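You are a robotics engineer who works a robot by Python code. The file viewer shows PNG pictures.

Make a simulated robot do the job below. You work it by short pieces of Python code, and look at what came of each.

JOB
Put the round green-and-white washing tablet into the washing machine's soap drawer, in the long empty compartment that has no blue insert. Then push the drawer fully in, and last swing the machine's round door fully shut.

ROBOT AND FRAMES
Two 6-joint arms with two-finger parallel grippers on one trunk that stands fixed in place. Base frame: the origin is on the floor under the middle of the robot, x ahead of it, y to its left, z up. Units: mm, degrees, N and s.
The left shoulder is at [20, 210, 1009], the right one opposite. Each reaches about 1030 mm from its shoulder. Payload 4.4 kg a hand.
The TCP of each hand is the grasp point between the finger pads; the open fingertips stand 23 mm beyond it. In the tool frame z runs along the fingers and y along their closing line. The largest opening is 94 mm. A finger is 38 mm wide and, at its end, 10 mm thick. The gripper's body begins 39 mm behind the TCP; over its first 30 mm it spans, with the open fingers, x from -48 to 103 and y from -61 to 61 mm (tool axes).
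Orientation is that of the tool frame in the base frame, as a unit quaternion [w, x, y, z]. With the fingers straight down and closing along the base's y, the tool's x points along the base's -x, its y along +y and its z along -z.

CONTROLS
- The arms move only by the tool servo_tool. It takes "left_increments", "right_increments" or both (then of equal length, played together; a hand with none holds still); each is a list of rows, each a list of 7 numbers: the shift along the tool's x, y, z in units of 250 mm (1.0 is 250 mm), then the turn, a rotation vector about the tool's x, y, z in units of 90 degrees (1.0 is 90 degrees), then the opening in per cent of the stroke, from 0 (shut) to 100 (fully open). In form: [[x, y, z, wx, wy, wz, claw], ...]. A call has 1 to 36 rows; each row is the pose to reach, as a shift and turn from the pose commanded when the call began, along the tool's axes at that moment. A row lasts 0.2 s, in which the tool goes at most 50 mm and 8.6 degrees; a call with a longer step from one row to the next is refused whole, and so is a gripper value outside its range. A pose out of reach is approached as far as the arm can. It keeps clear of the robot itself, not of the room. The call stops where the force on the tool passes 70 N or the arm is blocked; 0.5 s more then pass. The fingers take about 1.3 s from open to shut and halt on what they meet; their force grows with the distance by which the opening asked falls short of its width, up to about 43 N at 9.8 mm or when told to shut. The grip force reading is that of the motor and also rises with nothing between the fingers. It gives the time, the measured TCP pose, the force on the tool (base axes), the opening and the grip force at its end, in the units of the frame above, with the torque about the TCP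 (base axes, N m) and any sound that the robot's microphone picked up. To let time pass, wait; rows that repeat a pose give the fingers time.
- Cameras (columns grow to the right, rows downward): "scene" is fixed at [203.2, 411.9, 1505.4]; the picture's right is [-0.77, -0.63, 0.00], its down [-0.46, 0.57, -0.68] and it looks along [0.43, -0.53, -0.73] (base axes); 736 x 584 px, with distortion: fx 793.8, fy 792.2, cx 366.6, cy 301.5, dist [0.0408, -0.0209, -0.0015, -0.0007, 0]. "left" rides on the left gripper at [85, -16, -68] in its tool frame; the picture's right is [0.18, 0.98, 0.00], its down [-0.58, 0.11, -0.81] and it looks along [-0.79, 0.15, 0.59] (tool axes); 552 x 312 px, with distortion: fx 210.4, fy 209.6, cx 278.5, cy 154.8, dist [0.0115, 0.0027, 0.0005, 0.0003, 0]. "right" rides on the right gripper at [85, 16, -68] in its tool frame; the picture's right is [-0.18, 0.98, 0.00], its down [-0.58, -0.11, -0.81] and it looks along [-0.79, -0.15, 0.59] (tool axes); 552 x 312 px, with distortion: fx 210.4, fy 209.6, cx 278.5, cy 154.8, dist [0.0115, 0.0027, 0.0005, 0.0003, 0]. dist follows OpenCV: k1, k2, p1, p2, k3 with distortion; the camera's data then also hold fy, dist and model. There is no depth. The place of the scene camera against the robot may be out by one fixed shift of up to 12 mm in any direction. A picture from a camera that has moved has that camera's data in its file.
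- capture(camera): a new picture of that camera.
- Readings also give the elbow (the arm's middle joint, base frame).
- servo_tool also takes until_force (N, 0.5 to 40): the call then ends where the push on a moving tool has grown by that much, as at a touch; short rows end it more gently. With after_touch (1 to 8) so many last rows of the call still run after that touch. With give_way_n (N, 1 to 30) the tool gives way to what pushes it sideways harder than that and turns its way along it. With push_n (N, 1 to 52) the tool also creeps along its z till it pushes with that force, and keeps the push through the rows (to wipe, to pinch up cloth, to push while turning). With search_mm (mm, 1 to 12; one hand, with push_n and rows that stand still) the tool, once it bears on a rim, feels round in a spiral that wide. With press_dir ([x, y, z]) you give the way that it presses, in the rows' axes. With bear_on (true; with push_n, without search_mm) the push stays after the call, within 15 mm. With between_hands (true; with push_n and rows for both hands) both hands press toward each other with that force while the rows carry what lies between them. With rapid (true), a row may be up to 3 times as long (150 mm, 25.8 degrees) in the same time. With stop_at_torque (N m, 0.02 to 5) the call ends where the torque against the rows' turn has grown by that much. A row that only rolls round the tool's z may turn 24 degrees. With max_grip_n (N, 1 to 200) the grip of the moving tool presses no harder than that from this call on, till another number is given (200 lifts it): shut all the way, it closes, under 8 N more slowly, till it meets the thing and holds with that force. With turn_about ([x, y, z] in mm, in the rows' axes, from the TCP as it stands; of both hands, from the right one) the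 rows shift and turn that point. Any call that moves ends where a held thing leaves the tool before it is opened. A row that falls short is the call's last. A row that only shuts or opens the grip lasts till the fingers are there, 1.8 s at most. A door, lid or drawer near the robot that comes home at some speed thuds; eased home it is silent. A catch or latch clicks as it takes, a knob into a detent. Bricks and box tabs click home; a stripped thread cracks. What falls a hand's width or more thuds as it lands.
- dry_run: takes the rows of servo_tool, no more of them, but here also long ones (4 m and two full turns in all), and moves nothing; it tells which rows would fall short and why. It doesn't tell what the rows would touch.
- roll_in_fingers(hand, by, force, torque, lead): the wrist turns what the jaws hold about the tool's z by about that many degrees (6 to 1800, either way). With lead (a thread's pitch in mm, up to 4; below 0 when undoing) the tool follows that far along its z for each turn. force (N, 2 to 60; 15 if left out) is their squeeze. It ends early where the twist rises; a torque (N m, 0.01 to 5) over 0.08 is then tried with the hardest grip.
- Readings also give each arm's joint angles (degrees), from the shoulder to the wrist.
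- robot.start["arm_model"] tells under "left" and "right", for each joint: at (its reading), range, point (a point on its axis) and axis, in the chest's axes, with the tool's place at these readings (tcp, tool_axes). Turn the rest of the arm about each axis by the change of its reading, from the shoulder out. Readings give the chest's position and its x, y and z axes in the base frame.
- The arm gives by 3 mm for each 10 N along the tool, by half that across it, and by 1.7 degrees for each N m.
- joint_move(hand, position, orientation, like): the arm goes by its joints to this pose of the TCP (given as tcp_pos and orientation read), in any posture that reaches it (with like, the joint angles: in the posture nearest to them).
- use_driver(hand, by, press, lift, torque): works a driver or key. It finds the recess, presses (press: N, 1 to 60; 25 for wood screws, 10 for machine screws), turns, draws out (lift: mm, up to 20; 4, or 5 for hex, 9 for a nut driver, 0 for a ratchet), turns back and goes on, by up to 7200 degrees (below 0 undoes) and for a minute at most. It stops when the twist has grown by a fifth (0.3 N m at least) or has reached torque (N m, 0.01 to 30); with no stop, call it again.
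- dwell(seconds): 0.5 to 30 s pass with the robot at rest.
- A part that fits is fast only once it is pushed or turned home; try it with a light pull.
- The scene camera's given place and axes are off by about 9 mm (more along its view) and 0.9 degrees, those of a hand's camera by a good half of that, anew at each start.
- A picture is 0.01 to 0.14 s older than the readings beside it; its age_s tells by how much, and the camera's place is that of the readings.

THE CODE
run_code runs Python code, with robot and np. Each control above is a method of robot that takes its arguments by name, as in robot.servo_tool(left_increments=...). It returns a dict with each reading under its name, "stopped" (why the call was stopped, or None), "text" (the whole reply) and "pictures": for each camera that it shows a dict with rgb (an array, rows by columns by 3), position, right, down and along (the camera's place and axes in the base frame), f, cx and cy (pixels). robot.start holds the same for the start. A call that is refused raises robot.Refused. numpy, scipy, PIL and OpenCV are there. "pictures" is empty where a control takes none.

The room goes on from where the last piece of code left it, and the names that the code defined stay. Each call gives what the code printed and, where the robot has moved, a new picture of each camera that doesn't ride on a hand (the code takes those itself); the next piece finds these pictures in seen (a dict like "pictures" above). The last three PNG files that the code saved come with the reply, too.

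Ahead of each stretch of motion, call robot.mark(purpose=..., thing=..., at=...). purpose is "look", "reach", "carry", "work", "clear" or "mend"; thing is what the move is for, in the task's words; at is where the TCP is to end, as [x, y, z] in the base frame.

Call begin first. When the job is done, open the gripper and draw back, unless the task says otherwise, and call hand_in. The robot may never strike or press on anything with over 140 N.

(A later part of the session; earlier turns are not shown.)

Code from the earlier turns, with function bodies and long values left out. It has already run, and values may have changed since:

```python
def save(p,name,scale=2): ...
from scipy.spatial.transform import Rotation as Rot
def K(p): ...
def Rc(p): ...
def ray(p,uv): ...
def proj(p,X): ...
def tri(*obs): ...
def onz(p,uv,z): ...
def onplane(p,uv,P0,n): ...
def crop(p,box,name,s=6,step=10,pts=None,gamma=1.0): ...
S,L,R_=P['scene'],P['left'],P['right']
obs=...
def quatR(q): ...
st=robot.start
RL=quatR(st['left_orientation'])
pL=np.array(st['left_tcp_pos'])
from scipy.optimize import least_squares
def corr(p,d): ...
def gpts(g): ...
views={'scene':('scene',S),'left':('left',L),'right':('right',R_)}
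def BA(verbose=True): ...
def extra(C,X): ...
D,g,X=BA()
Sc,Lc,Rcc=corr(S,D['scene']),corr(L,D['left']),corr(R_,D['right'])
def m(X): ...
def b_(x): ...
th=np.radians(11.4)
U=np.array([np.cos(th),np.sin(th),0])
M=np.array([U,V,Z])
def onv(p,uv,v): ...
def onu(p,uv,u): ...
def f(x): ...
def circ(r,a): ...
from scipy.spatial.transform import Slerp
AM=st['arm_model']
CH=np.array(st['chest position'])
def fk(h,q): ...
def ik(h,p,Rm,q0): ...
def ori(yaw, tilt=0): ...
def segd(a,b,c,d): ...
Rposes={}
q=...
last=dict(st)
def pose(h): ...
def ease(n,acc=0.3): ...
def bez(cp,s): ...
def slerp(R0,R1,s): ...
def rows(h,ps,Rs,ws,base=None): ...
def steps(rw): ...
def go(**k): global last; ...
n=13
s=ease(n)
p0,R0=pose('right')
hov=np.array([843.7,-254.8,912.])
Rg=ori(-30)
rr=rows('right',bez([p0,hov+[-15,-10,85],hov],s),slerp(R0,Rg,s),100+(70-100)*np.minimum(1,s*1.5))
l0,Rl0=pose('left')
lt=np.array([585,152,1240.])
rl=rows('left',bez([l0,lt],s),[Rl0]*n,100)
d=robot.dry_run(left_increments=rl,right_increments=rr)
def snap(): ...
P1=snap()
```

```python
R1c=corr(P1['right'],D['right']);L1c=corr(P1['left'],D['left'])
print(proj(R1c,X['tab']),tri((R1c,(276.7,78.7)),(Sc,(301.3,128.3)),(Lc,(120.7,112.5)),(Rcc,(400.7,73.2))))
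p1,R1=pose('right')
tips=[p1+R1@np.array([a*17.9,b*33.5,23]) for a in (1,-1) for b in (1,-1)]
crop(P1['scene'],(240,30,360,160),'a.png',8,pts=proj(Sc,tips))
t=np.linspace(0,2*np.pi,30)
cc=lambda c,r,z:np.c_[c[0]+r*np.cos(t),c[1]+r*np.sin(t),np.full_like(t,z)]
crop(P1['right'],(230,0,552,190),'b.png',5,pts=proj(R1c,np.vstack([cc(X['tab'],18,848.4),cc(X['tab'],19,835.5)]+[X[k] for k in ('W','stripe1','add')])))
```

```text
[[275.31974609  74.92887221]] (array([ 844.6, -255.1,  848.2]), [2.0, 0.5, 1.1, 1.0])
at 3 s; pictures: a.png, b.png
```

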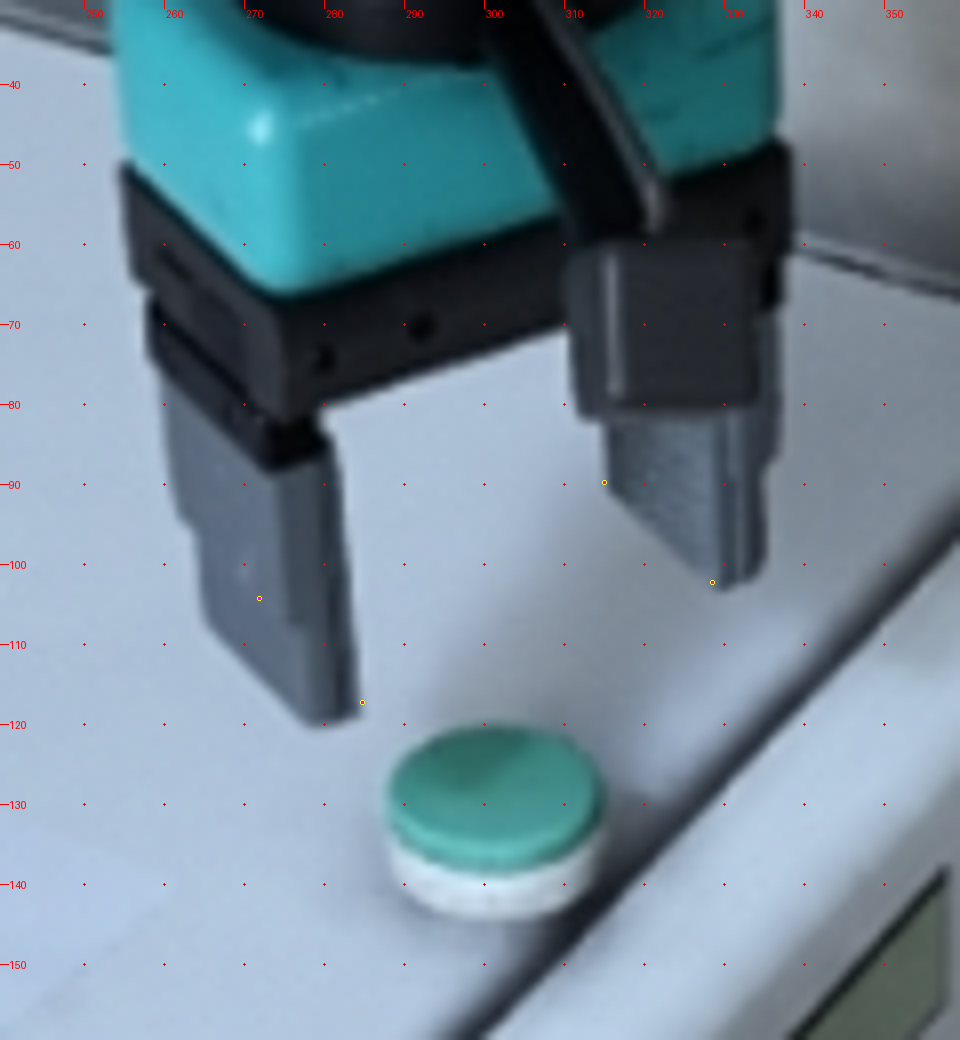

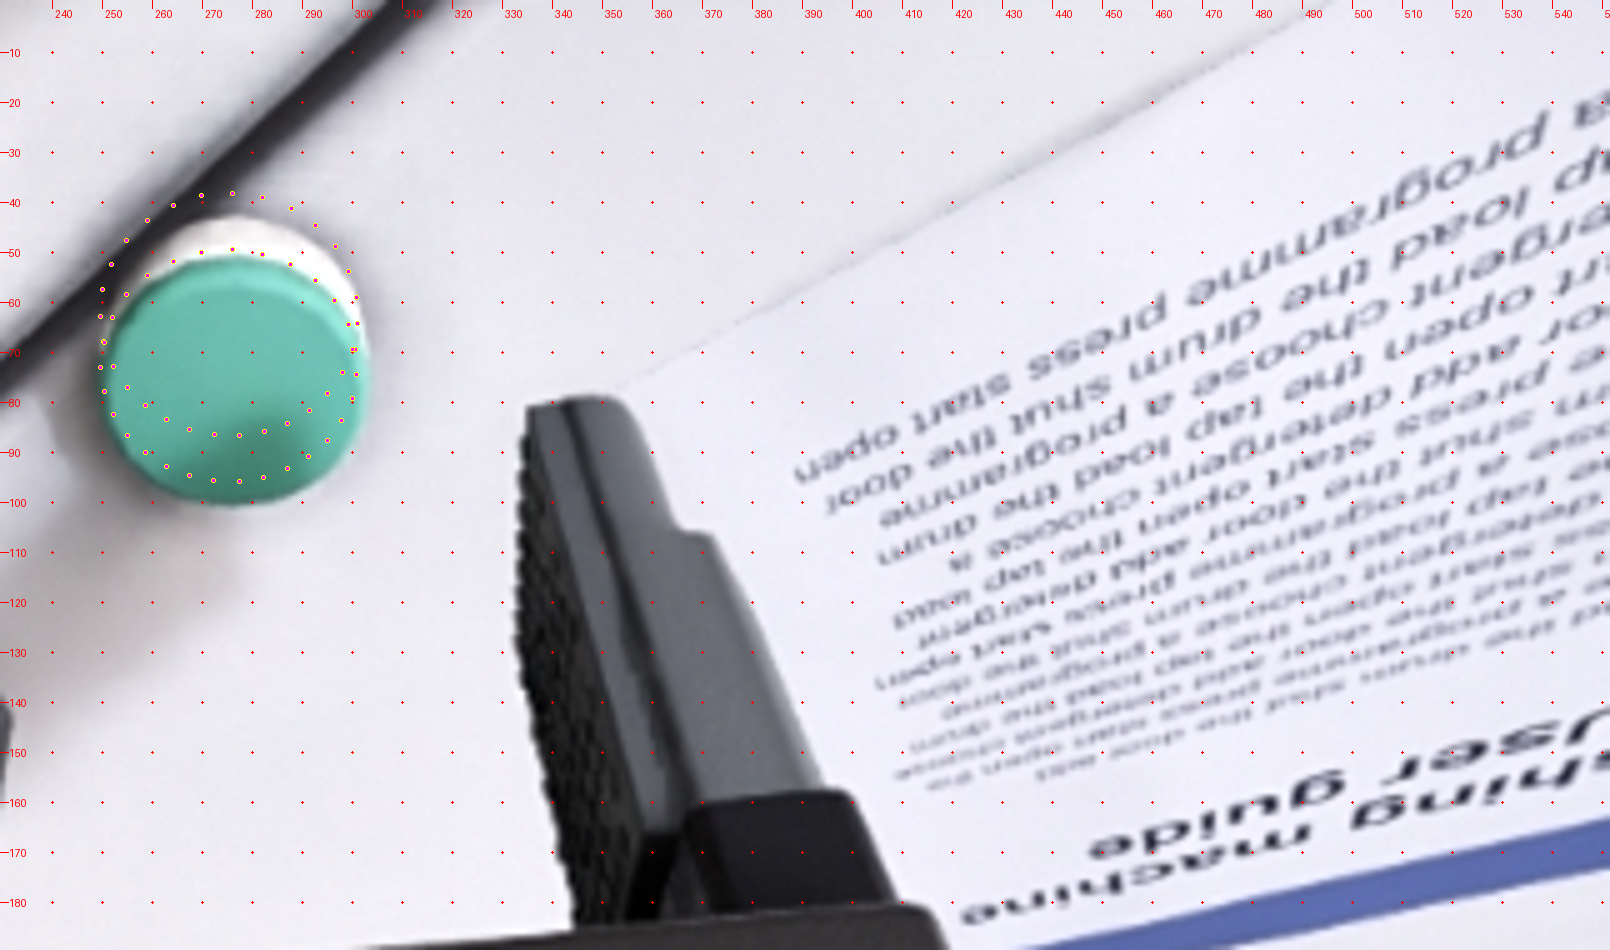

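```python
views['right1']=('right',P1['right'])
obs['tab']['right1']=(276.7,80.4);obs['tab']['scene']=(301.3,128.0)
obs['open']={'right1':(388.3,94.3),'right':(439.5,85.0),'scene':(232.5,142.0)}
obs['e']={'right1':(421.5,183.0),'right':(438.5,141.3),'left':(202.8,168.0),'scene':(129.5,99.0)}
def extra(C,X):
    pts=[p1+R1@np.array(a) for a in [(17.9,33.5,23),(17.9,-33.5,23),(-17.9,-33.5,23),(24.8,39.2,-47.2),(24.8,21.5,-47.2),(24.8,-39.2,-47.2)]]
    return list(((proj(C['scene'],pts)-np.array([(284.6,118.8),(329.3,103.6),(315.3,90.7),(279.8,74.3),(292,70.3),(333.7,56.7)]))/.6).ravel())
D,g,X=BA()
Sc,Lc,Rcc=corr(S,D['scene']),corr(L,D['left']),corr(R_,D['right'])
```

```text
left [[-0.1, -0.4], [-0.5, 0.0], [-1.4, -0.2], [0.9, -0.0], [0.1, 0.2], [0.5, -0.5], [0.0, -0.0], [0.0, 0.3], [-0.1, -0.2], [-0.3, -0.3], [0.2, -0.2], [0.5, 0.9]]
right [[-0.1, -0.4], [-0.3, -0.3], [-0.2, 0.1], [0.0, 1.4], [0.5, -0.2], [0.1, 0.3], [-0.1, 0.5], [-0.2, 0.0], [-0.0, 0.1], [0.1, -0.2], [0.5, 0.2], [0.1, -0.5]]
scene [[-1.1, -0.2], [-0.3, -0.3], [0.6, -0.8], [0.0, 0.1], [-0.1, 0.3], [0.1, 0.3], [0.1, 0.4]]
tab right [0.  1.3]
{'scene': array([ 3.61, 12.16,  6.01,  0.21,  0.56,  0.12]), 'left': array([ 2.03, -2.55, -2.87, -0.46, -0.03,  0.2 ]), 'right': array([ 0.39,  0.36,  0.51, -0.36,  0.38,  0.42])} [ 18.1  23.4 -27.5  25.6  39.   21.4 -46.7  25.1  46.5 -38.2  47.4] 25.146246126634846
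tab [ 845.9 -255.1  850.8] [1.  0.7 1.3]
dispTL [ 796.1 -270.9  809.2] [1.1 1.  1.3]
dispBL [ 795.6 -270.6  778.5] [1.2 1.  1.4]
dispTR [ 808.1 -333.8  809.2] [1.2 1.1 1.3]
dispBR [ 807.9 -334.4  778.5] [1.2 1.2 1.4]
blueA [717.8 -53.6 781. ] [2.9 2.7 4.9]
blueB [706.6   7.1 781.1] [2.5 1.9 4.3]
stripe1 [1114.    25.9  838.1] [2.8 1.1 1.9]
stripe2 [1146.5   28.9  838.2] [3.5 1.5 2. ]
W [ 1.0909e+03 -3.0000e-01  8.3840e+02] [2.6 1.1 1.9]
knobmark [ 756.5 -173.8  793.4] [4.7 5.3 6.6]
paperBL [855.2  -5.4 838.2] [1.9 1.2 2. ]
add [892.2 -23.3 838.3] [2.1 1.2 2. ]
open [ 911.8 -185.3  837.2] [1.5 0.6 1.4]
e [1100.3 -162.9  838.7] [2.5 0.9 1.6]
at 3 s; pictures: none, as the robot has not moved
```

```python
gp=np.array([845.9,-255.1,862.5])
robot.mark(purpose="reach",thing="washing tablet",at=gp.tolist())
n=6;s=ease(n);p0,R0=pose('right')
rr=rows('right',bez([p0,gp],s),[R0]*n,70)
r=go(right_increments=rr,until_force=5)
if r['stopped'] is None:
    r=go(right_increments=[[0,0,0,0,0,0,0]],max_grip_n=10)
P2=snap()
save(P2['right'],'a.png',2);crop(P2['scene'],(240,50,360,180),'b.png',6)
```

```text
stopped None
t: 5.6
left_tcp_pos: [584.9, 152.4, 1239.2]
left_orientation: [0.0, 0.121, 0.993, -0.001]
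left_contact_force: [1.1, 0.3, 0.1]
left_ft_torque: [0.0, 0.01, -0.05]
left_width: 94.3
left_grip_force: 0.1
left_joint angles: [-25.3, 23.2, 0.0, 84.3, -18.2, 81.8, 15.5]
left_elbow: [219.5, 263.5, 1427.0]
right_tcp_pos: [845.1, -253.8, 862.5]
right_orientation: [-0.002, 0.16, 0.987, 0.001]
right_contact_force: [-0.6, 0.2, 0.6]
right_ft_torque: [-0.04, 0.0, 0.04]
right_width: 66.7
right_grip_force: 0.0
right_joint angles: [-2.5, 70.7, 0.0, 40.6, -21.2, 71.1, 28.3]
right_elbow: [474.6, -230.7, 1125.7]
right joints allow a turn about the tool's z of: [140.0, -200.0]
chest position: [-0.1, -0.1, 1008.5]
chest axes: [[1.0, 0.0, 0.0], [0.0, 1.0, 0.0], [0.0, 0.0, 1.0]]
R machine [ 778.3 -415.8  862.5]
stopped None
t: 8.2
left_tcp_pos: [584.9, 152.4, 1239.2]
left_orientation: [0.0, 0.121, 0.993, -0.001]
left_contact_force: [0.5, 0.9, 0.4]
left_mean force: [-0.05, -0.04, 0.11]
left_ft_torque: [-0.04, -0.01, 0.01]
left_width: 94.3
left_grip_force: 0.2
left_joint angles: [-25.3, 23.2, 0.0, 84.3, -18.2, 81.8, 15.5]
left_elbow: [219.5, 263.5, 1427.0]
right_tcp_pos: [845.6, -254.3, 862.7]
right_orientation: [-0.001, 0.16, 0.987, 0.001]
right_contact_force: [0.7, 0.7, 0.0]
right_mean force: [-0.02, 0.05, 0.15]
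right_ft_torque: [-0.01, -0.01, 0.0]
right_width: 34.6
right_grip_force: 11.5
right_joint angles: [-2.4, 70.8, 0.0, 40.3, -21.2, 71.2, 28.2]
right_elbow: [474.4, -233.9, 1122.3]
right joints allow a turn about the tool's z of: [140.0, -200.0]
chest position: [-0.1, -0.1, 1008.5]
chest axes: [[1.0, 0.0, 0.0], [0.0, 1.0, 0.0], [0.0, 0.0, 1.0]]
R machine [ 778.7 -416.4  862.7]
at 8 s; pictures: scene, a.png, b.png
```

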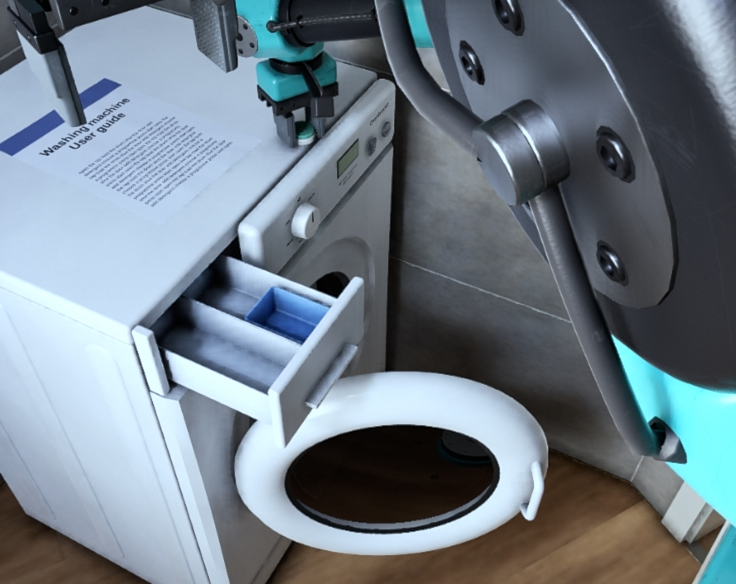

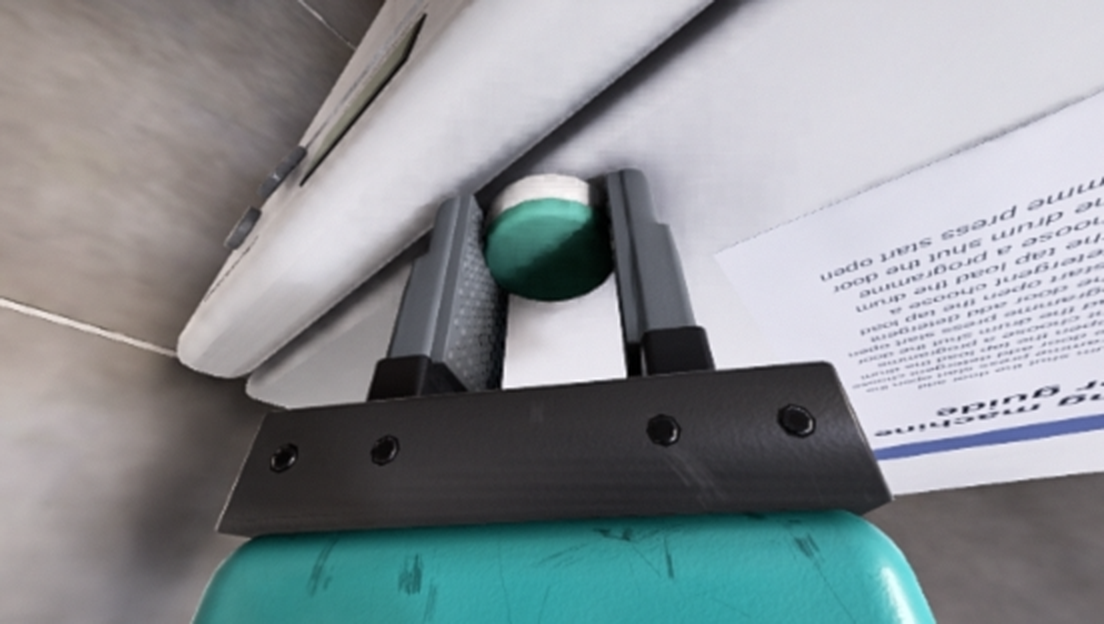

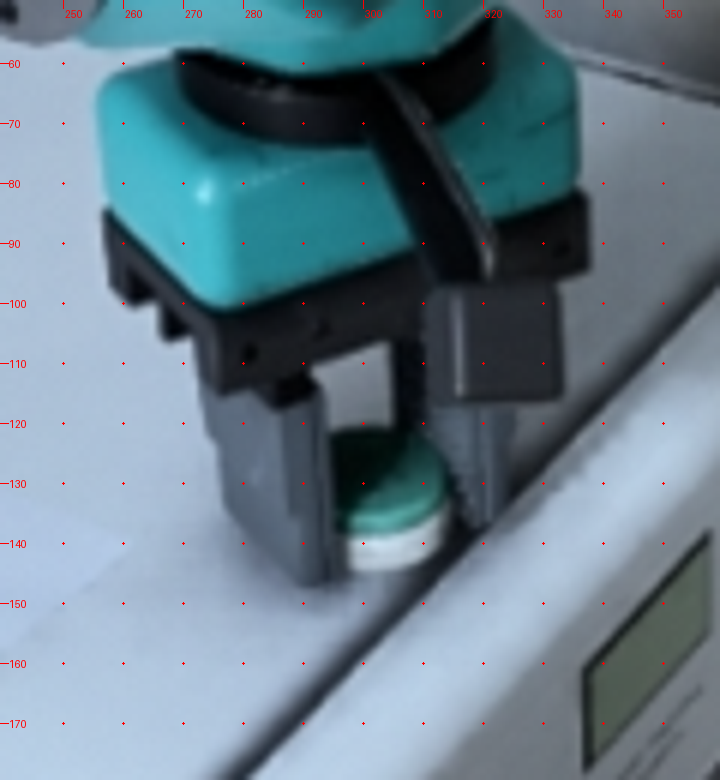

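```python
ov=b_((672,-85,845))
robot.mark(purpose="carry",thing="washing tablet",at=b_((672,-85,757)).round(0).tolist())
n=15;s=ease(n);p0,R0=pose('right')
ps=bez([p0,p0+[0,0,75],ov+[0,-10,85],ov],s)
print(np.array([m(p) for p in ps]))
rr=rows('right',ps,slerp(R0,ori(-90),(s-.04)/.9),0);print(steps(rr))
r=go(right_increments=rr)
P3=snap();st3=dict(last)
save(P3['right'],'a.png',2);save(P3['left'],'b.png',2);save(P3['scene'],'c.png',2)
```

```text
[[ 778.4 -415.8  868.5]
 [ 775.7 -407.7  882.5]
 [ 768.9 -387.3  895.9]
 [ 759.4 -359.1  905.3]
 [ 749.  -328.   911. ]
 [ 738.5 -296.5  913.7]
 [ 728.  -264.8  914.1]
 [ 717.6 -233.1  912.6]
 [ 707.3 -201.6  908.9]
 [ 697.2 -170.4  902.9]
 [ 687.5 -139.9  893.8]
 [ 679.2 -112.8  880.9]
 [ 673.8  -93.9  865. ]
 [ 672.   -86.1  850.6]
 [ 672.   -85.   845. ]]
(np.float64(33.4), np.float64(5.7))
stopped None
t: 11.5
left_tcp_pos: [585.0, 152.5, 1239.1]
left_orientation: [0.0, 0.121, 0.993, -0.001]
left_contact_force: [0.3, 0.7, 0.3]
left_ft_torque: [0.02, -0.01, -0.02]
left_width: 94.3
left_grip_force: 0.1
left_joint angles: [-25.3, 23.2, 0.0, 84.3, -18.2, 81.8, 15.5]
left_elbow: [219.5, 263.5, 1427.0]
right_tcp_pos: [678.1, 48.0, 842.7]
right_orientation: [0.002, 0.635, 0.772, -0.002]
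right_contact_force: [0.3, 0.0, -0.1]
right_ft_torque: [-0.01, -0.02, 0.04]
right_width: 34.3
right_grip_force: 10.8
right_joint angles: [-25.9, 61.6, 0.0, 83.8, -25.4, 46.8, 124.3]
right_elbow: [402.5, -97.0, 1247.9]
right joints allow a turn about the tool's z of: [40.0, -290.0]
chest position: [-0.1, -0.1, 1008.5]
chest axes: [[1.0, 0.0, 0.0], [0.0, 1.0, 0.0], [0.0, 0.0, 1.0]]
R machine [674.2 -87.  842.7]
at 12 s; pictures: scene, a.png, b.png, c.png
```

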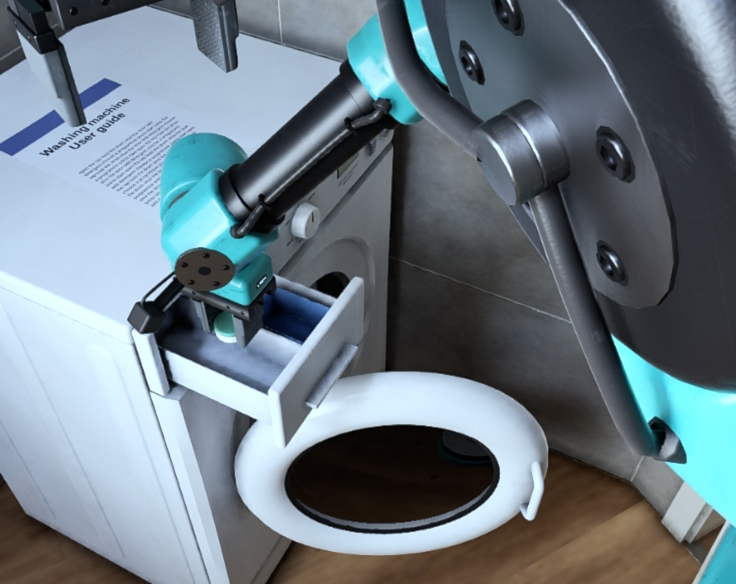

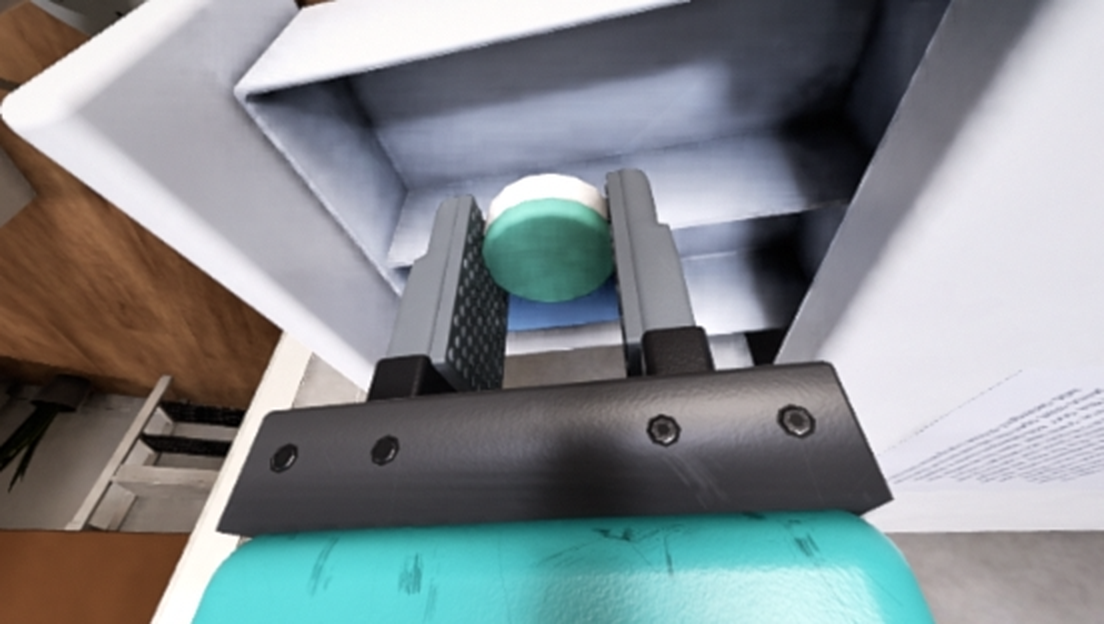

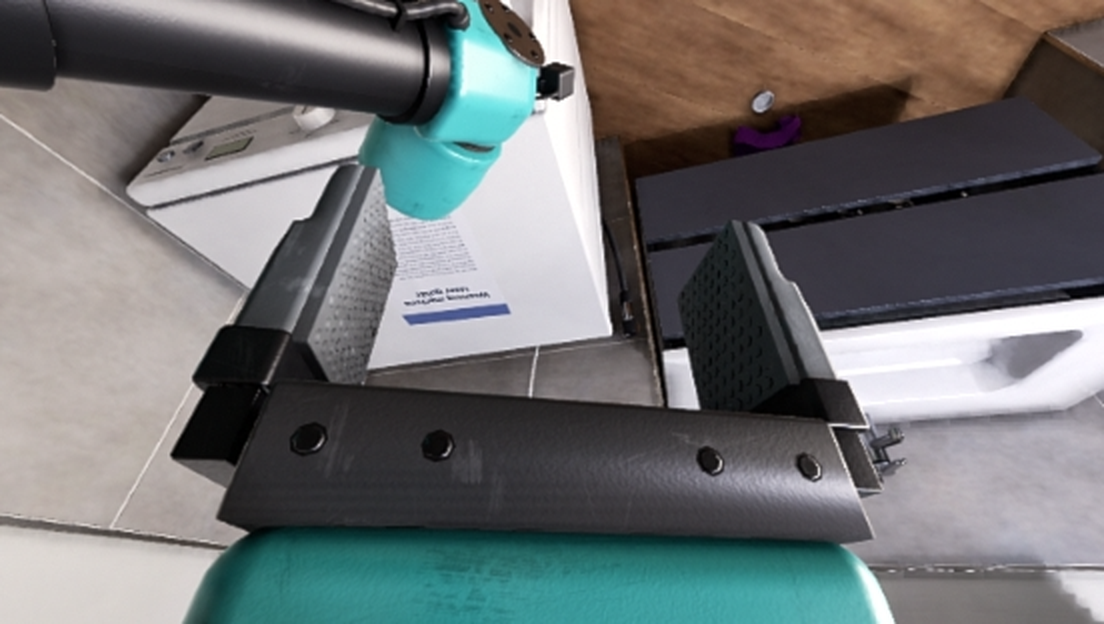

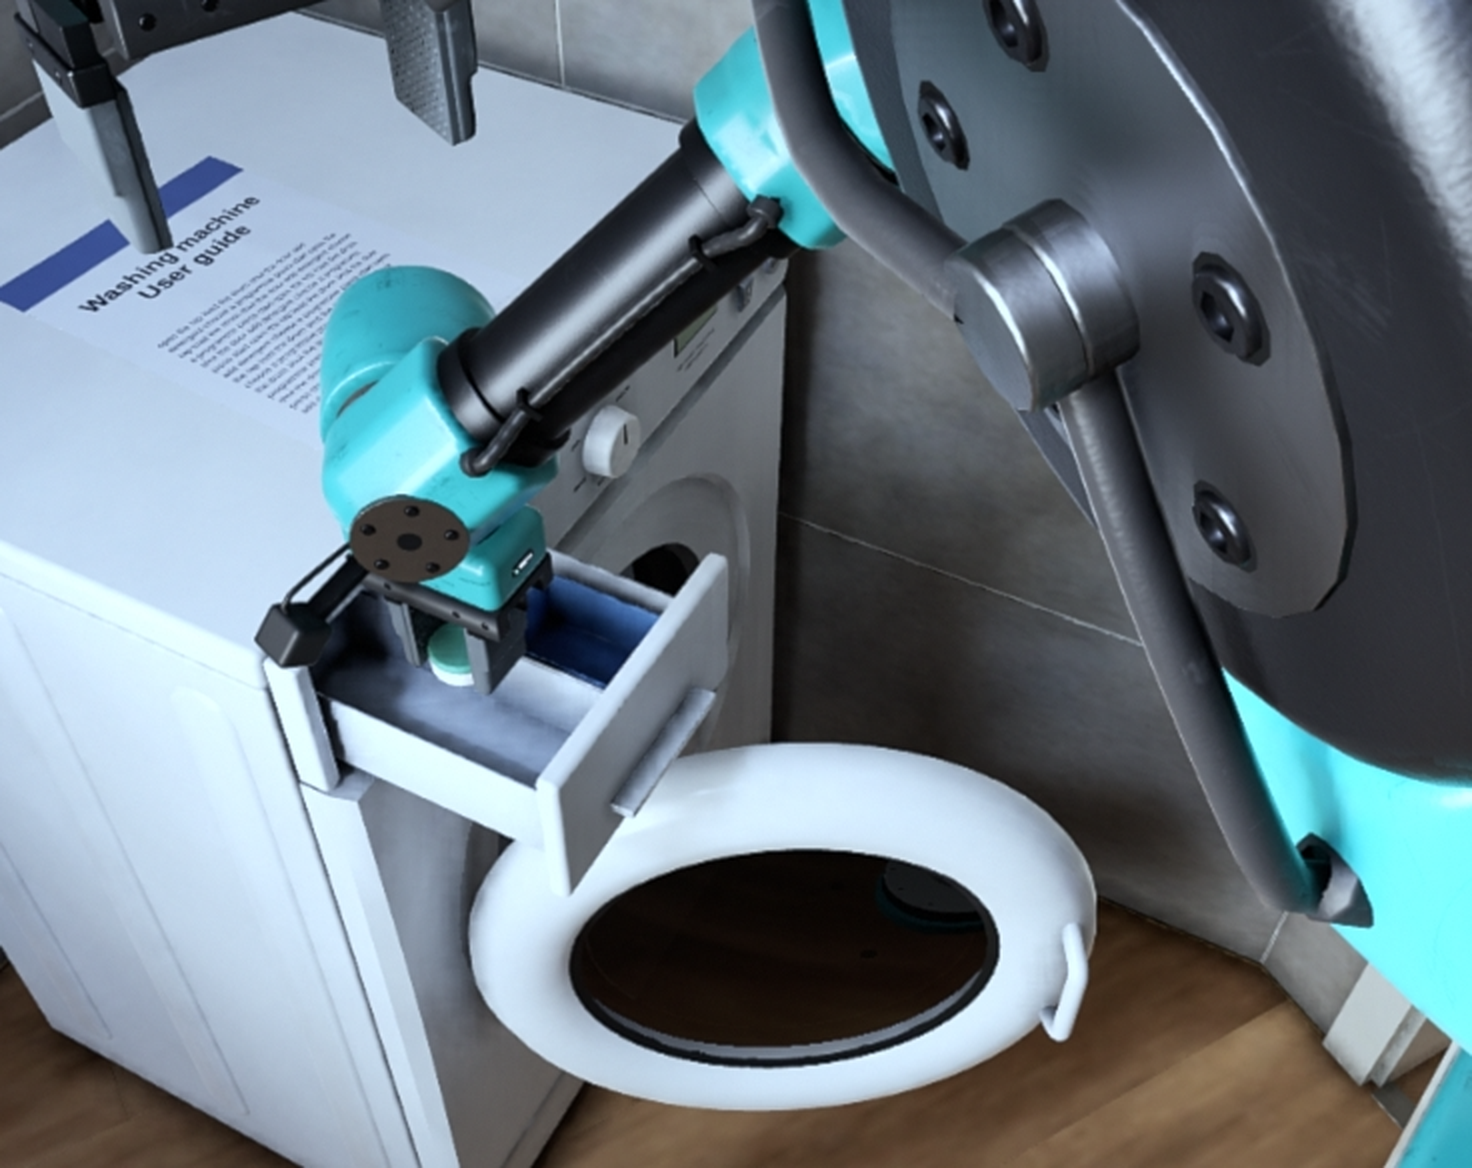

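```python
R3c=corr(P3['right'],D['right'])
print(m(R3c['position']))
for z in (784,788,792):
    print(z,'left wall',[m(onz(R3c,uv,z)) for uv in [(122,47.5),(330,3)]],'mid',[m(onz(R3c,uv,z)) for uv in [(195,133.5),(400,106)]])
    print('   S',[m(onz(Sc,uv,z)) for uv in [(267,394.5),(301,344.5)]])
print('floor',[onv(R3c,uv,-124) for uv in [(203.5,95),(290,81),(350,72)]])
print('front',[m(onz(R3c,uv,832)) for uv in [(8,66),(180,194)]], m(tri((R3c,(3,54)),(Sc,(277,393)))[0]))
print('top',[m(onz(R3c,uv,817)) for uv in [(474,2),(388,180)]])
crop(P3['right'],(0,0,300,200),'a.png',5)
r=robot.capture(camera='right');print(r['text'])
```

```text
[689.5  -1.2 911.4]
784 left wall [array([586. , -48.4, 784. ]), array([708.5, -48.7, 784. ])] mid [array([ 589.2, -128.2,  784. ]), array([ 763. , -130.2,  784. ])]
   S [array([607.9, -47.8, 784. ]), array([ 611.4, -126.8,  784. ])]
788 left wall [array([589.3, -46.9, 788. ]), array([707.8, -47.2, 788. ])] mid [array([ 592.3, -124.2,  788. ]), array([ 760.8, -126.2,  788. ])]
   S [array([606.1, -45.5, 788. ]), array([ 609.5, -124.1,  788. ])]
792 left wall [array([592.5, -45.4, 792. ]), array([707.3, -45.7, 792. ])] mid [array([ 595.5, -120.2,  792. ]), array([ 758.4, -122.1,  792. ])]
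   S [array([604.2, -43.2, 792. ]), array([ 607.6, -121.3,  792. ])]
floor [array([ 589.2, -124. ,  735.2]), array([ 678.6, -124. ,  736.3]), array([ 733.7, -124. ,  738.3])]
front [array([575.8, -29.1, 832. ]), array([ 574.6, -150.3,  832. ])] [577.8 -26.  830.8]
top [array([757.1, -47.2, 817. ]), array([ 757.4, -190.8,  817. ])]
taken
at 12 s; pictures: a.png
```

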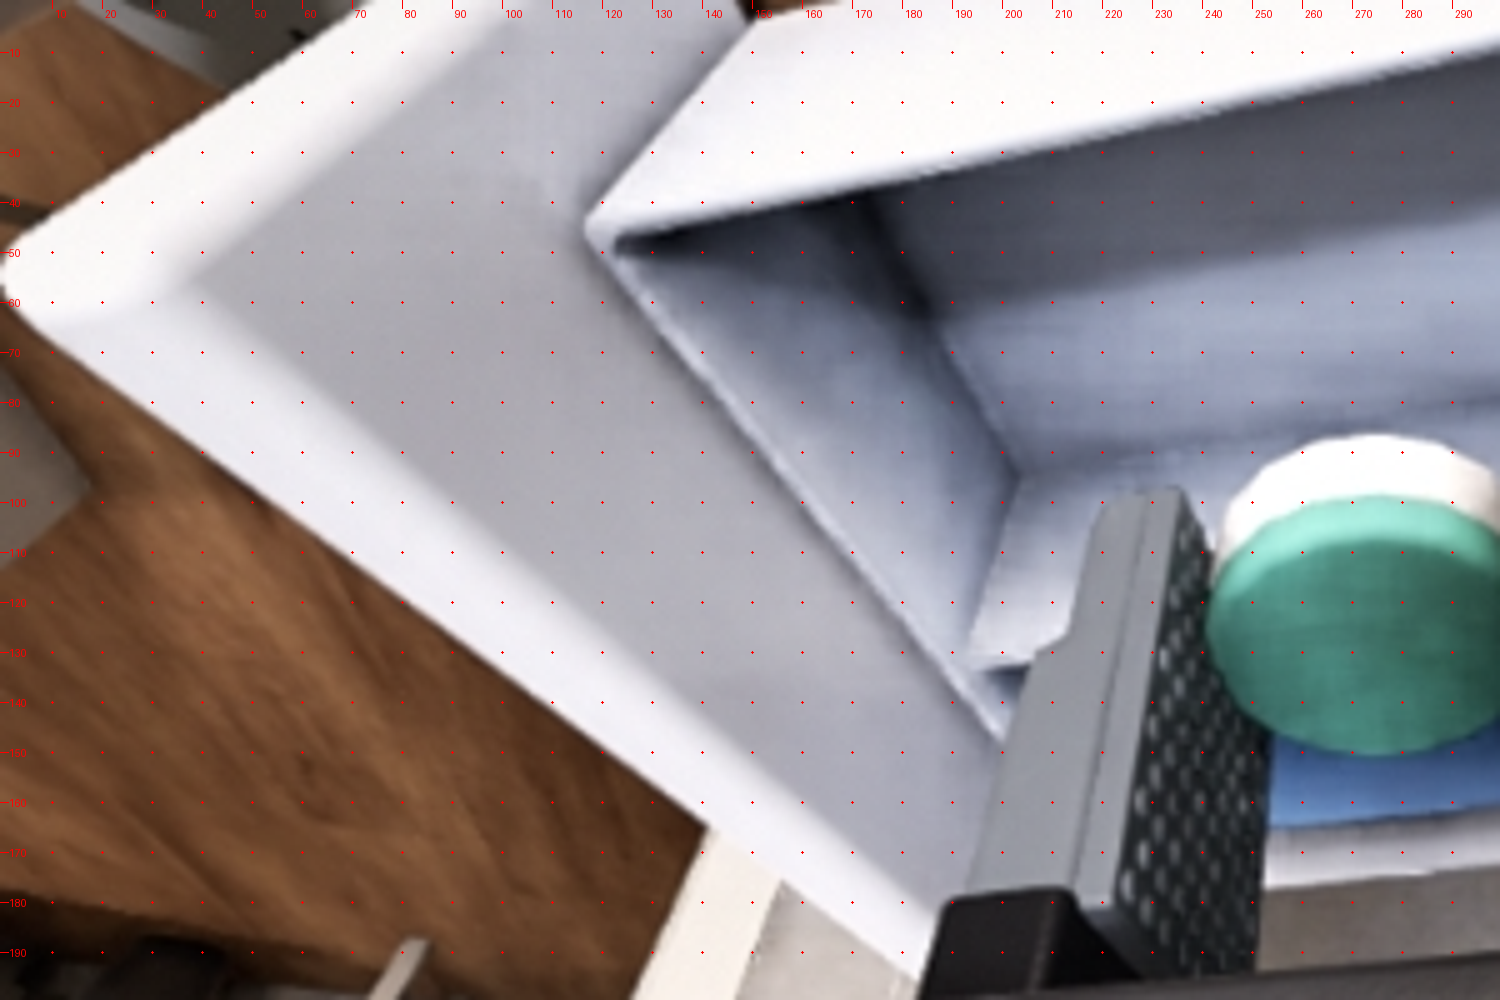

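```python
robot.mark(purpose="carry",thing="washing tablet",at=b_((672,-85,759)).round(0).tolist())
zs=[15,35,55,70,75,78,80,82,84,86,88,90]
r=go(right_increments=[[0,0,z/250,0,0,0,0] for z in zs],until_force=3)
P4=snap()
save(P4['right'],'a.png',2);crop(P4['scene'],(120,200,380,460),'b.png',4,step=20)
```

```text
stopped stopped in row 10 (right hand): the force on the tool changed by as much as was asked; the commanded pose now lies on the row's line, as far along as the tool got
t: 16.1
left_tcp_pos: [584.9, 152.4, 1239.2]
left_orientation: [0.0, 0.121, 0.993, -0.001]
left_contact_force: [0.2, 0.1, 0.2]
left_ft_torque: [0.04, 0.01, 0.0]
left_width: 94.3
left_grip_force: 0.0
left_joint angles: [-25.3, 23.2, 0.0, 84.3, -18.2, 81.8, 15.5]
left_elbow: [219.5, 263.5, 1427.0]
right_tcp_pos: [679.4, 50.1, 763.1]
right_orientation: [0.001, 0.635, 0.773, -0.001]
right_contact_force: [-0.1, -0.2, 1.2]
right_ft_torque: [0.02, 0.03, 0.03]
right_width: 34.3
right_grip_force: 11.6
right_joint angles: [-23.6, 68.3, 0.0, 83.3, -29.1, 40.7, 126.7]
right_elbow: [430.3, -85.2, 1196.8]
right joints allow a turn about the tool's z of: [40.0, -300.0]
chest position: [-0.1, -0.1, 1008.5]
chest axes: [[1.0, 0.0, 0.0], [0.0, 1.0, 0.0], [0.0, 0.0, 1.0]]
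stopped in row 10 (right hand): the force on the tool changed by as much as was asked; the commanded pose now lies on the row's line, as far along as the tool got
R machine [675.9 -85.2 763.1]
at 16 s; pictures: scene, a.png, b.png
```

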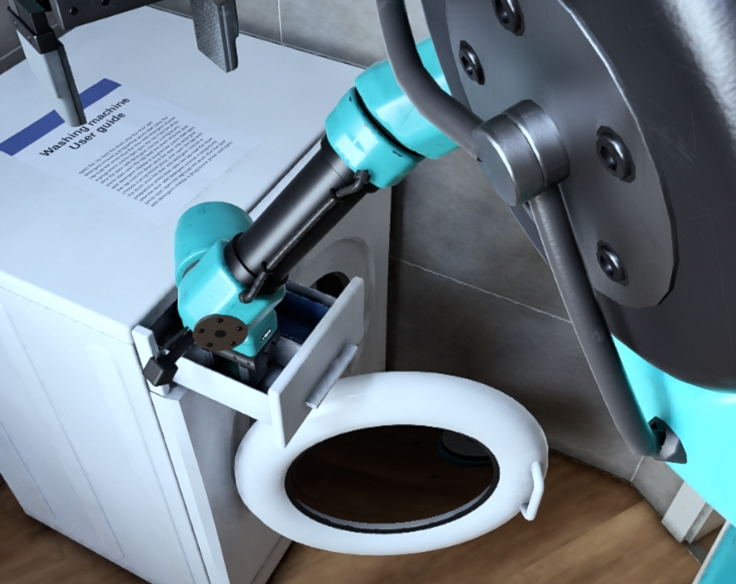

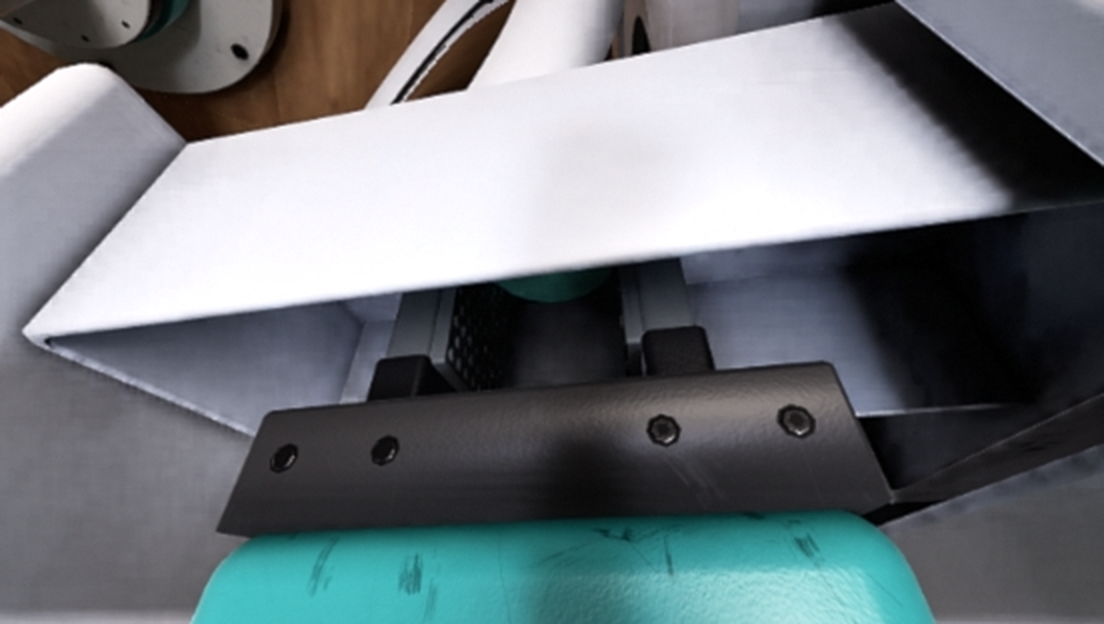

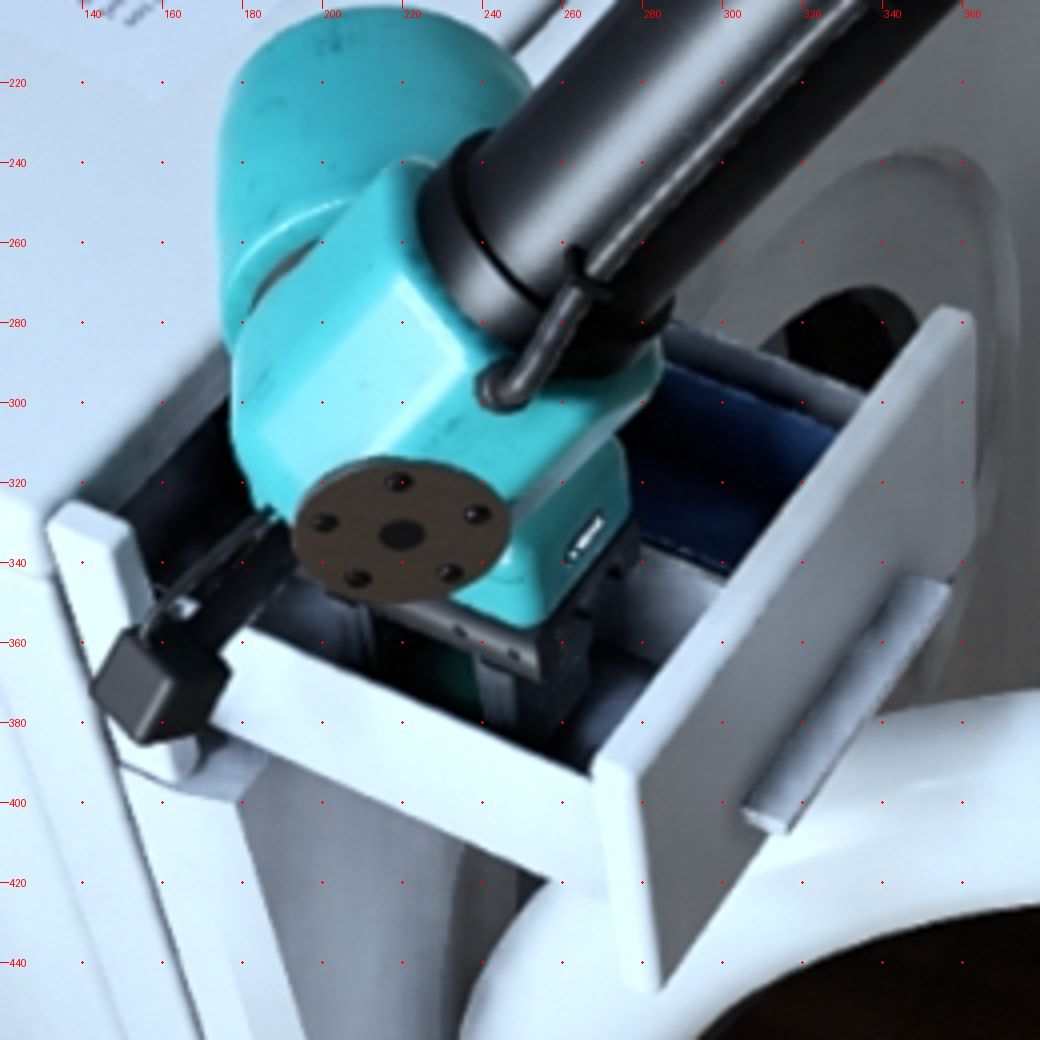

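```python
def ori2(head,tilt,yaw):
    a=np.radians(head)+th;ax=np.array([np.sin(a),-np.cos(a),0])
    return Rot.from_rotvec(ax*np.radians(tilt)).as_matrix()@ori(yaw)
def box(x,y,z,n=5): return np.array([[a,b,c] for a in np.linspace(*x,n) for b in np.linspace(*y,n) for c in np.linspace(*z,n)])
TIP=box((-19,19),(-10,10),(3,23));FING=box((-20,20),(-16,16),(-39,3))
BODY=np.vstack([box((-26,26),(-48,48),(-56,-39)),box((-48,35),(-52,52),(-105,-56)),box((70,108),(0,34),(-95,-52))])
for head,tilt,yaw in [(0,30,-90),(0,30,0),(-20,35,-20),(-30,35,-30),(-30,35,0),(-25,35,-45),(-20,40,-90),(-25,40,-5)]:
    Rm=ori2(head,tilt,yaw);q=last['right_joint angles'];out=[]
    for p in [(525,-120,815),(700,-120,815)]:
        q,e=ik('right',b_(p),Rm,q);out.append(q.round(0).tolist())
    print((head,tilt,yaw),out,[round(((A@Rm.T)@U).max()) for A in (TIP,FING,BODY)])
print('door')
for (h0,h1,tilt,y0,y1) in [(-30,-30,40,-5,-5),(-45,-30,40,-20,-5),(-60,-30,35,-20,-5),(-50,-25,35,-5,-5),(-50,-35,35,-5,-5)]:
    q=[-10,70,0,130,-130,60,150]
    for f_ in (0,.25,.5,.75,1):
        a=np.radians(64*(1-f_));e=np.array([-np.sin(a),-np.cos(a),0]);nn=np.array([-np.cos(a),np.sin(a),0])
        p=np.array([712,-90,590])+370*e+55*nn
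        Rm=ori2(h0+(h1-h0)*f_,tilt,y0+(y1-y0)*f_);q,er=ik('right',b_(p),Rm,q);pts=fk('right',q)[2]
        print((h0,h1,tilt,y0,y1),f_,p.round(0),q.round(0),'elb',m(pts[3]).round(0),'wr',pts[5].round(0),[round(((A@Rm.T)@b_(-nn)).max()) for A in (TIP,FING,BODY)])
```

```text
(0, 30, -90) [[-12.0, 49.0, 0.0, 132.0, -146.0, 33.0, 232.0], [-14.0, 58.0, 0.0, 104.0, -115.0, 21.0, 200.0]] [20, 15, 22]
(0, 30, 0) [[-12.0, 49.0, 0.0, 132.0, -146.0, 33.0, 142.0], [-14.0, 58.0, 0.0, 104.0, -115.0, 21.0, 110.0]] [28, 19, 14]
(-20, 35, -20) [[-17.0, 52.0, 0.0, 133.0, -134.0, 45.0, 155.0], [-17.0, 60.0, 0.0, 105.0, -113.0, 34.0, 128.0]] [30, 22, 25]
(-30, 35, -30) [[-20.0, 52.0, 0.0, 132.0, -124.0, 47.0, 158.0], [-20.0, 61.0, 0.0, 103.0, -104.0, 39.0, 130.0]] [30, 24, 32]
(-30, 35, 0) [[-20.0, 52.0, 0.0, 132.0, -124.0, 47.0, 128.0], [-20.0, 61.0, 0.0, 103.0, -104.0, 39.0, 100.0]] [29, 20, 18]
(-25, 35, -45) [[-19.0, 52.0, 0.0, 133.0, -129.0, 47.0, 176.0], [-19.0, 60.0, 0.0, 104.0, -108.0, 36.0, 149.0]] [29, 23, 31]
(-20, 40, -90) [[-17.0, 53.0, 0.0, 134.0, -138.0, 51.0, 228.0], [-17.0, 60.0, 0.0, 106.0, -122.0, 38.0, 206.0]] [23, 16, 16]
(-25, 40, -5) [[-19.0, 53.0, 0.0, 134.0, -133.0, 53.0, 140.0], [-18.0, 61.0, 0.0, 105.0, -117.0, 40.0, 116.0]] [30, 20, 14]
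door
(-30, -30, 40, -5, -5) 0 [ 355. -203.  590.] [  12.   85.    0.  140. -161.   92.  147.] elb [ 410. -390.  976.] wr [281. -92. 726.] [26, 21, 27]
(-30, -30, 40, -5, -5) 0.25 [ 400. -297.  590.] [  24.   77.    0.  134. -170.   79.  137.] elb [ 356. -487. 1010.] wr [ 343. -175.  726.] [30, 22, 22]
(-30, -30, 40, -5, -5) 0.5 [ 469. -375.  590.] [  26.   71.    0.  123. -171.   63.  132.] elb [ 332. -515. 1048.] wr [ 426. -238.  726.] [31, 21, 15]
(-30, -30, 40, -5, -5) 0.75 [ 557. -431.  590.] [  25.   70.    0.  108. -168.   47.  129.] elb [ 336. -509. 1060.] wr [ 523. -276.  726.] [30, 19, 7]
(-30, -30, 40, -5, -5) 1 [ 657. -460.  590.] [  21.   73.    0.   91. -159.   34.  122.] elb [ 359. -481. 1042.] wr [ 627. -285.  726.] [30, 21, 17]
(-45, -30, 40, -20, -5) 0 [ 355. -203.  590.] [   4.   84.    0.  140. -146.   88.  163.] elb [ 430. -337. 1003.] wr [294. -66. 726.] [30, 22, 22]
(-45, -30, 40, -20, -5) 0.25 [ 400. -297.  590.] [  19.   77.    0.  134. -159.   81.  146.] elb [ 375. -459. 1018.] wr [ 352. -155.  726.] [31, 22, 17]
(-45, -30, 40, -20, -5) 0.5 [ 469. -375.  590.] [  24.   71.    0.  123. -164.   65.  137.] elb [ 343. -502. 1050.] wr [ 432. -224.  726.] [31, 20, 12]
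(-45, -30, 40, -20, -5) 0.75 [ 557. -431.  590.] [  24.   70.    0.  109. -164.   49.  130.] elb [ 341. -503. 1060.] wr [ 526. -269.  726.] [29, 18, 5]
(-45, -30, 40, -20, -5) 1 [ 657. -460.  590.] [  21.   73.    0.   91. -159.   34.  122.] elb [ 359. -481. 1042.] wr [ 627. -285.  726.] [30, 21, 17]
(-60, -30, 35, -20, -5) 0 [ 355. -203.  590.] [  -1.   81.    0.  139. -135.   76.  159.] elb [ 436. -307. 1041.] wr [321. -52. 735.] [30, 23, 26]
(-60, -30, 35, -20, -5) 0.25 [ 400. -297.  590.] [  15.   75.    0.  134. -149.   74.  143.] elb [ 388. -436. 1045.] wr [ 374. -145.  735.] [31, 23, 24]
(-60, -30, 35, -20, -5) 0.5 [ 469. -375.  590.] [  22.   70.    0.  123. -155.   60.  132.] elb [ 351. -488. 1066.] wr [ 450. -218.  735.] [30, 21, 19]
(-60, -30, 35, -20, -5) 0.75 [ 557. -431.  590.] [  23.   69.    0.  108. -157.   45.  125.] elb [ 345. -496. 1070.] wr [ 540. -267.  735.] [29, 19, 13]
(-60, -30, 35, -20, -5) 1 [ 657. -460.  590.] [  21.   72.    0.   90. -152.   29.  116.] elb [ 361. -478. 1049.] wr [ 639. -289.  735.] [29, 21, 21]
(-50, -25, 35, -5, -5) 0 [ 355. -203.  590.] [   3.   82.    0.  140. -143.   80.  146.] elb [ 431. -333. 1026.] wr [309. -65. 735.] [28, 21, 26]
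(-50, -25, 35, -5, -5) 0.25 [ 400. -297.  590.] [  18.   75.    0.  134. -156.   74.  134.] elb [ 377. -456. 1037.] wr [ 365. -157.  735.] [30, 23, 26]
(-50, -25, 35, -5, -5) 0.5 [ 469. -375.  590.] [  24.   70.    0.  123. -162.   59.  128.] elb [ 342. -501. 1064.] wr [ 443. -230.  735.] [31, 22, 22]
(-50, -25, 35, -5, -5) 0.75 [ 557. -431.  590.] [  24.   69.    0.  108. -162.   42.  125.] elb [ 338. -505. 1070.] wr [ 536. -277.  735.] [30, 20, 15]
(-50, -25, 35, -5, -5) 1 [ 657. -460.  590.] [  22.   72.    0.   90. -157.   26.  121.] elb [ 356. -485. 1048.] wr [ 636. -297.  735.] [29, 21, 19]
(-50, -35, 35, -5, -5) 0 [ 355. -203.  590.] [   3.   82.    0.  140. -143.   80.  146.] elb [ 431. -333. 1026.] wr [309. -65. 735.] [28, 21, 26]
(-50, -35, 35, -5, -5) 0.25 [ 400. -297.  590.] [  17.   75.    0.  134. -154.   74.  133.] elb [ 380. -450. 1039.] wr [ 368. -154.  735.] [30, 23, 26]
(-50, -35, 35, -5, -5) 0.5 [ 469. -375.  590.] [  22.   70.    0.  123. -158.   60.  126.] elb [ 348. -493. 1065.] wr [ 447. -222.  735.] [31, 22, 22]
(-50, -35, 35, -5, -5) 0.75 [ 557. -431.  590.] [  22.   69.    0.  109. -155.   45.  120.] elb [ 346. -494. 1071.] wr [ 541. -265.  735.] [29, 20, 16]
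(-50, -35, 35, -5, -5) 1 [ 657. -460.  590.] [  20.   73.    0.   91. -147.   32.  112.] elb [ 366. -471. 1050.] wr [ 642. -280.  735.] [29, 21, 24]
at 16 s; pictures: none, as the robot has not moved
```

```python
OB={'front':((575,589),(-216,-24),(732,833)),'handle':((558,576),(-190,-50),(730,752)),'lw':((588,760),(-47,-44),(730,789)),'mw':((588,760),(-210,-123),(730,789)),'top':((757,1300),(-616,-18),(0,838)),'panel':((725,760),(-616,-222),(730,836)),'post':((740,760),(-35,-20),(730,835)),'knob':((704,726),(-345,-295),(758,810)),'lower':((716,760),(-616,-18),(0,735))}
WR=np.array([[60*np.cos(a)*np.cos(b),60*np.sin(a)*np.cos(b),-177+60*np.sin(b)] for a in np.linspace(0,6.28,12) for b in np.linspace(-1.5,1.5,7)])
HAND=np.vstack([TIP,FING,BODY,WR])
def clear(ps,Rs,A=HAND):
    out={}
    for k,bx in OB.items():
        lo,hi=np.array(bx).T;ds=[]
        for p,Rm in zip(ps,Rs):
            Q=(p+A@Rm.T)@M.T;ds.append(np.linalg.norm(np.maximum(0,np.maximum(lo-Q,Q-hi)),axis=1).min())
        out[k]=(round(min(ds)),int(np.argmin(ds)))
    return out
def joints(ps,Rs):
    q=last['right_joint angles']
    for p,Rm in zip(ps,Rs):
        q,e=ik('right',p,Rm,q);pts=fk('right',q)[2];print(m(p).round(0),q.round(0),'wr',pts[5].round(0),'elb',m(pts[3]).round(0))
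n=18;s=ease(n,.22);p0,R0=pose('right');Rp=ori2(-12,30,0);pre=b_((528,-120,813))
ps=bez([p0,p0+[0,0,125],b_((660,-88,925)),b_((500,-120,925)),b_((500,-120,835)),pre],s)
f=np.clip((s-.17)/.80,0,1)
Rs=[ori2(-12,30*a,-90+90*a) for a in f]
ws=np.where(s<.2,56,0)
joints(ps,Rs);print(clear(ps,Rs,np.vstack([HAND,box((-19,19),(-38,38),(-39,23))])));print(clear(ps,Rs))
rr=rows('right',ps,Rs,ws);print(steps(rr));print(robot.dry_run(right_increments=rr)['text'])
```

```text
[676. -85. 767.] [-24.  68.   0.  83. -29.  41. 126.] wr [679.  50. 944.] elb [ 405. -171. 1200.]
[676. -85. 779.] [-24.  67.   0.  83. -28.  42. 126.] wr [679.  50. 956.] elb [ 401. -172. 1208.]
[675. -85. 796.] [-25.  65.   0.  84. -27.  43. 125.] wr [679.  50. 973.] elb [ 396. -173. 1220.]
[673. -86. 817.] [-25.  64.   0.  84. -26.  44. 125.] wr [677.  49. 994.] elb [ 388. -175. 1234.]
[669. -86. 838.] [-26.  61.   0.  87. -29.  42. 120.] wr [ 666.   48. 1014.] elb [ 378. -179. 1253.]
[662. -88. 857.] [-26.  58.   0.  91. -32.  40. 116.] wr [ 651.   45. 1034.] elb [ 365. -184. 1273.]
[650. -90. 874.] [-27.  55.   0.  96. -37.  37. 113.] wr [ 632.   40. 1050.] elb [ 350. -190. 1294.]
[634. -93. 887.] [-27.  52.   0. 102. -42.  34. 112.] wr [ 610.   34. 1062.] elb [ 335. -199. 1313.]
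[615. -97. 895.] [-27.  49.   0. 108. -50.  31. 112.] wr [ 584.   27. 1068.] elb [ 321. -208. 1329.]
[ 594. -101.  897.] [-27.  46.   0. 114. -61.  28. 115.] wr [ 557.   19. 1068.] elb [ 309. -220. 1341.]
[ 574. -106.  895.] [-26.  44.   0. 121. -75.  26. 121.] wr [ 531.   11. 1064.] elb [ 301. -233. 1349.]
[ 554. -110.  888.] [-24.  43.   0. 126. -91.  26. 128.] wr [ 505.    3. 1055.] elb [ 297. -247. 1351.]
[ 537. -113.  878.] [ -22.   43.    0.  130. -105.   27.  133.] wr [ 482.   -4. 1041.] elb [ 299. -260. 1348.]
[ 523. -117.  862.] [ -20.   44.    0.  132. -118.   30.  137.] wr [ 462.  -10. 1023.] elb [ 306. -270. 1338.]
[ 517. -119.  843.] [ -18.   46.    0.  134. -128.   33.  137.] wr [ 449.  -14. 1000.] elb [ 320. -276. 1323.]
[ 519. -120.  826.] [ -16.   48.    0.  133. -134.   36.  136.] wr [446. -14. 980.] elb [ 334. -278. 1307.]
[ 525. -120.  816.] [ -15.   50.    0.  132. -136.   37.  135.] wr [450. -13. 969.] elb [ 342. -279. 1296.]
[ 528. -120.  813.] [ -15.   50.    0.  132. -136.   37.  135.] wr [453. -12. 966.] elb [ 344. -279. 1294.]
{'front': (18, 17), 'handle': (41, 17), 'lw': (18, 0), 'mw': (18, 1), 'top': (29, 0), 'panel': (89, 1), 'post': (19, 0), 'knob': (162, 0), 'lower': (9, 0)}
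{'front': (19, 17), 'handle': (44, 17), 'lw': (18, 0), 'mw': (18, 1), 'top': (29, 0), 'panel': (89, 1), 'post': (19, 0), 'knob': (162, 0), 'lower': (31, 0)}
(np.float64(21.0), np.float64(7.9))
every row is in reach
at 16 s; pictures: scene
```

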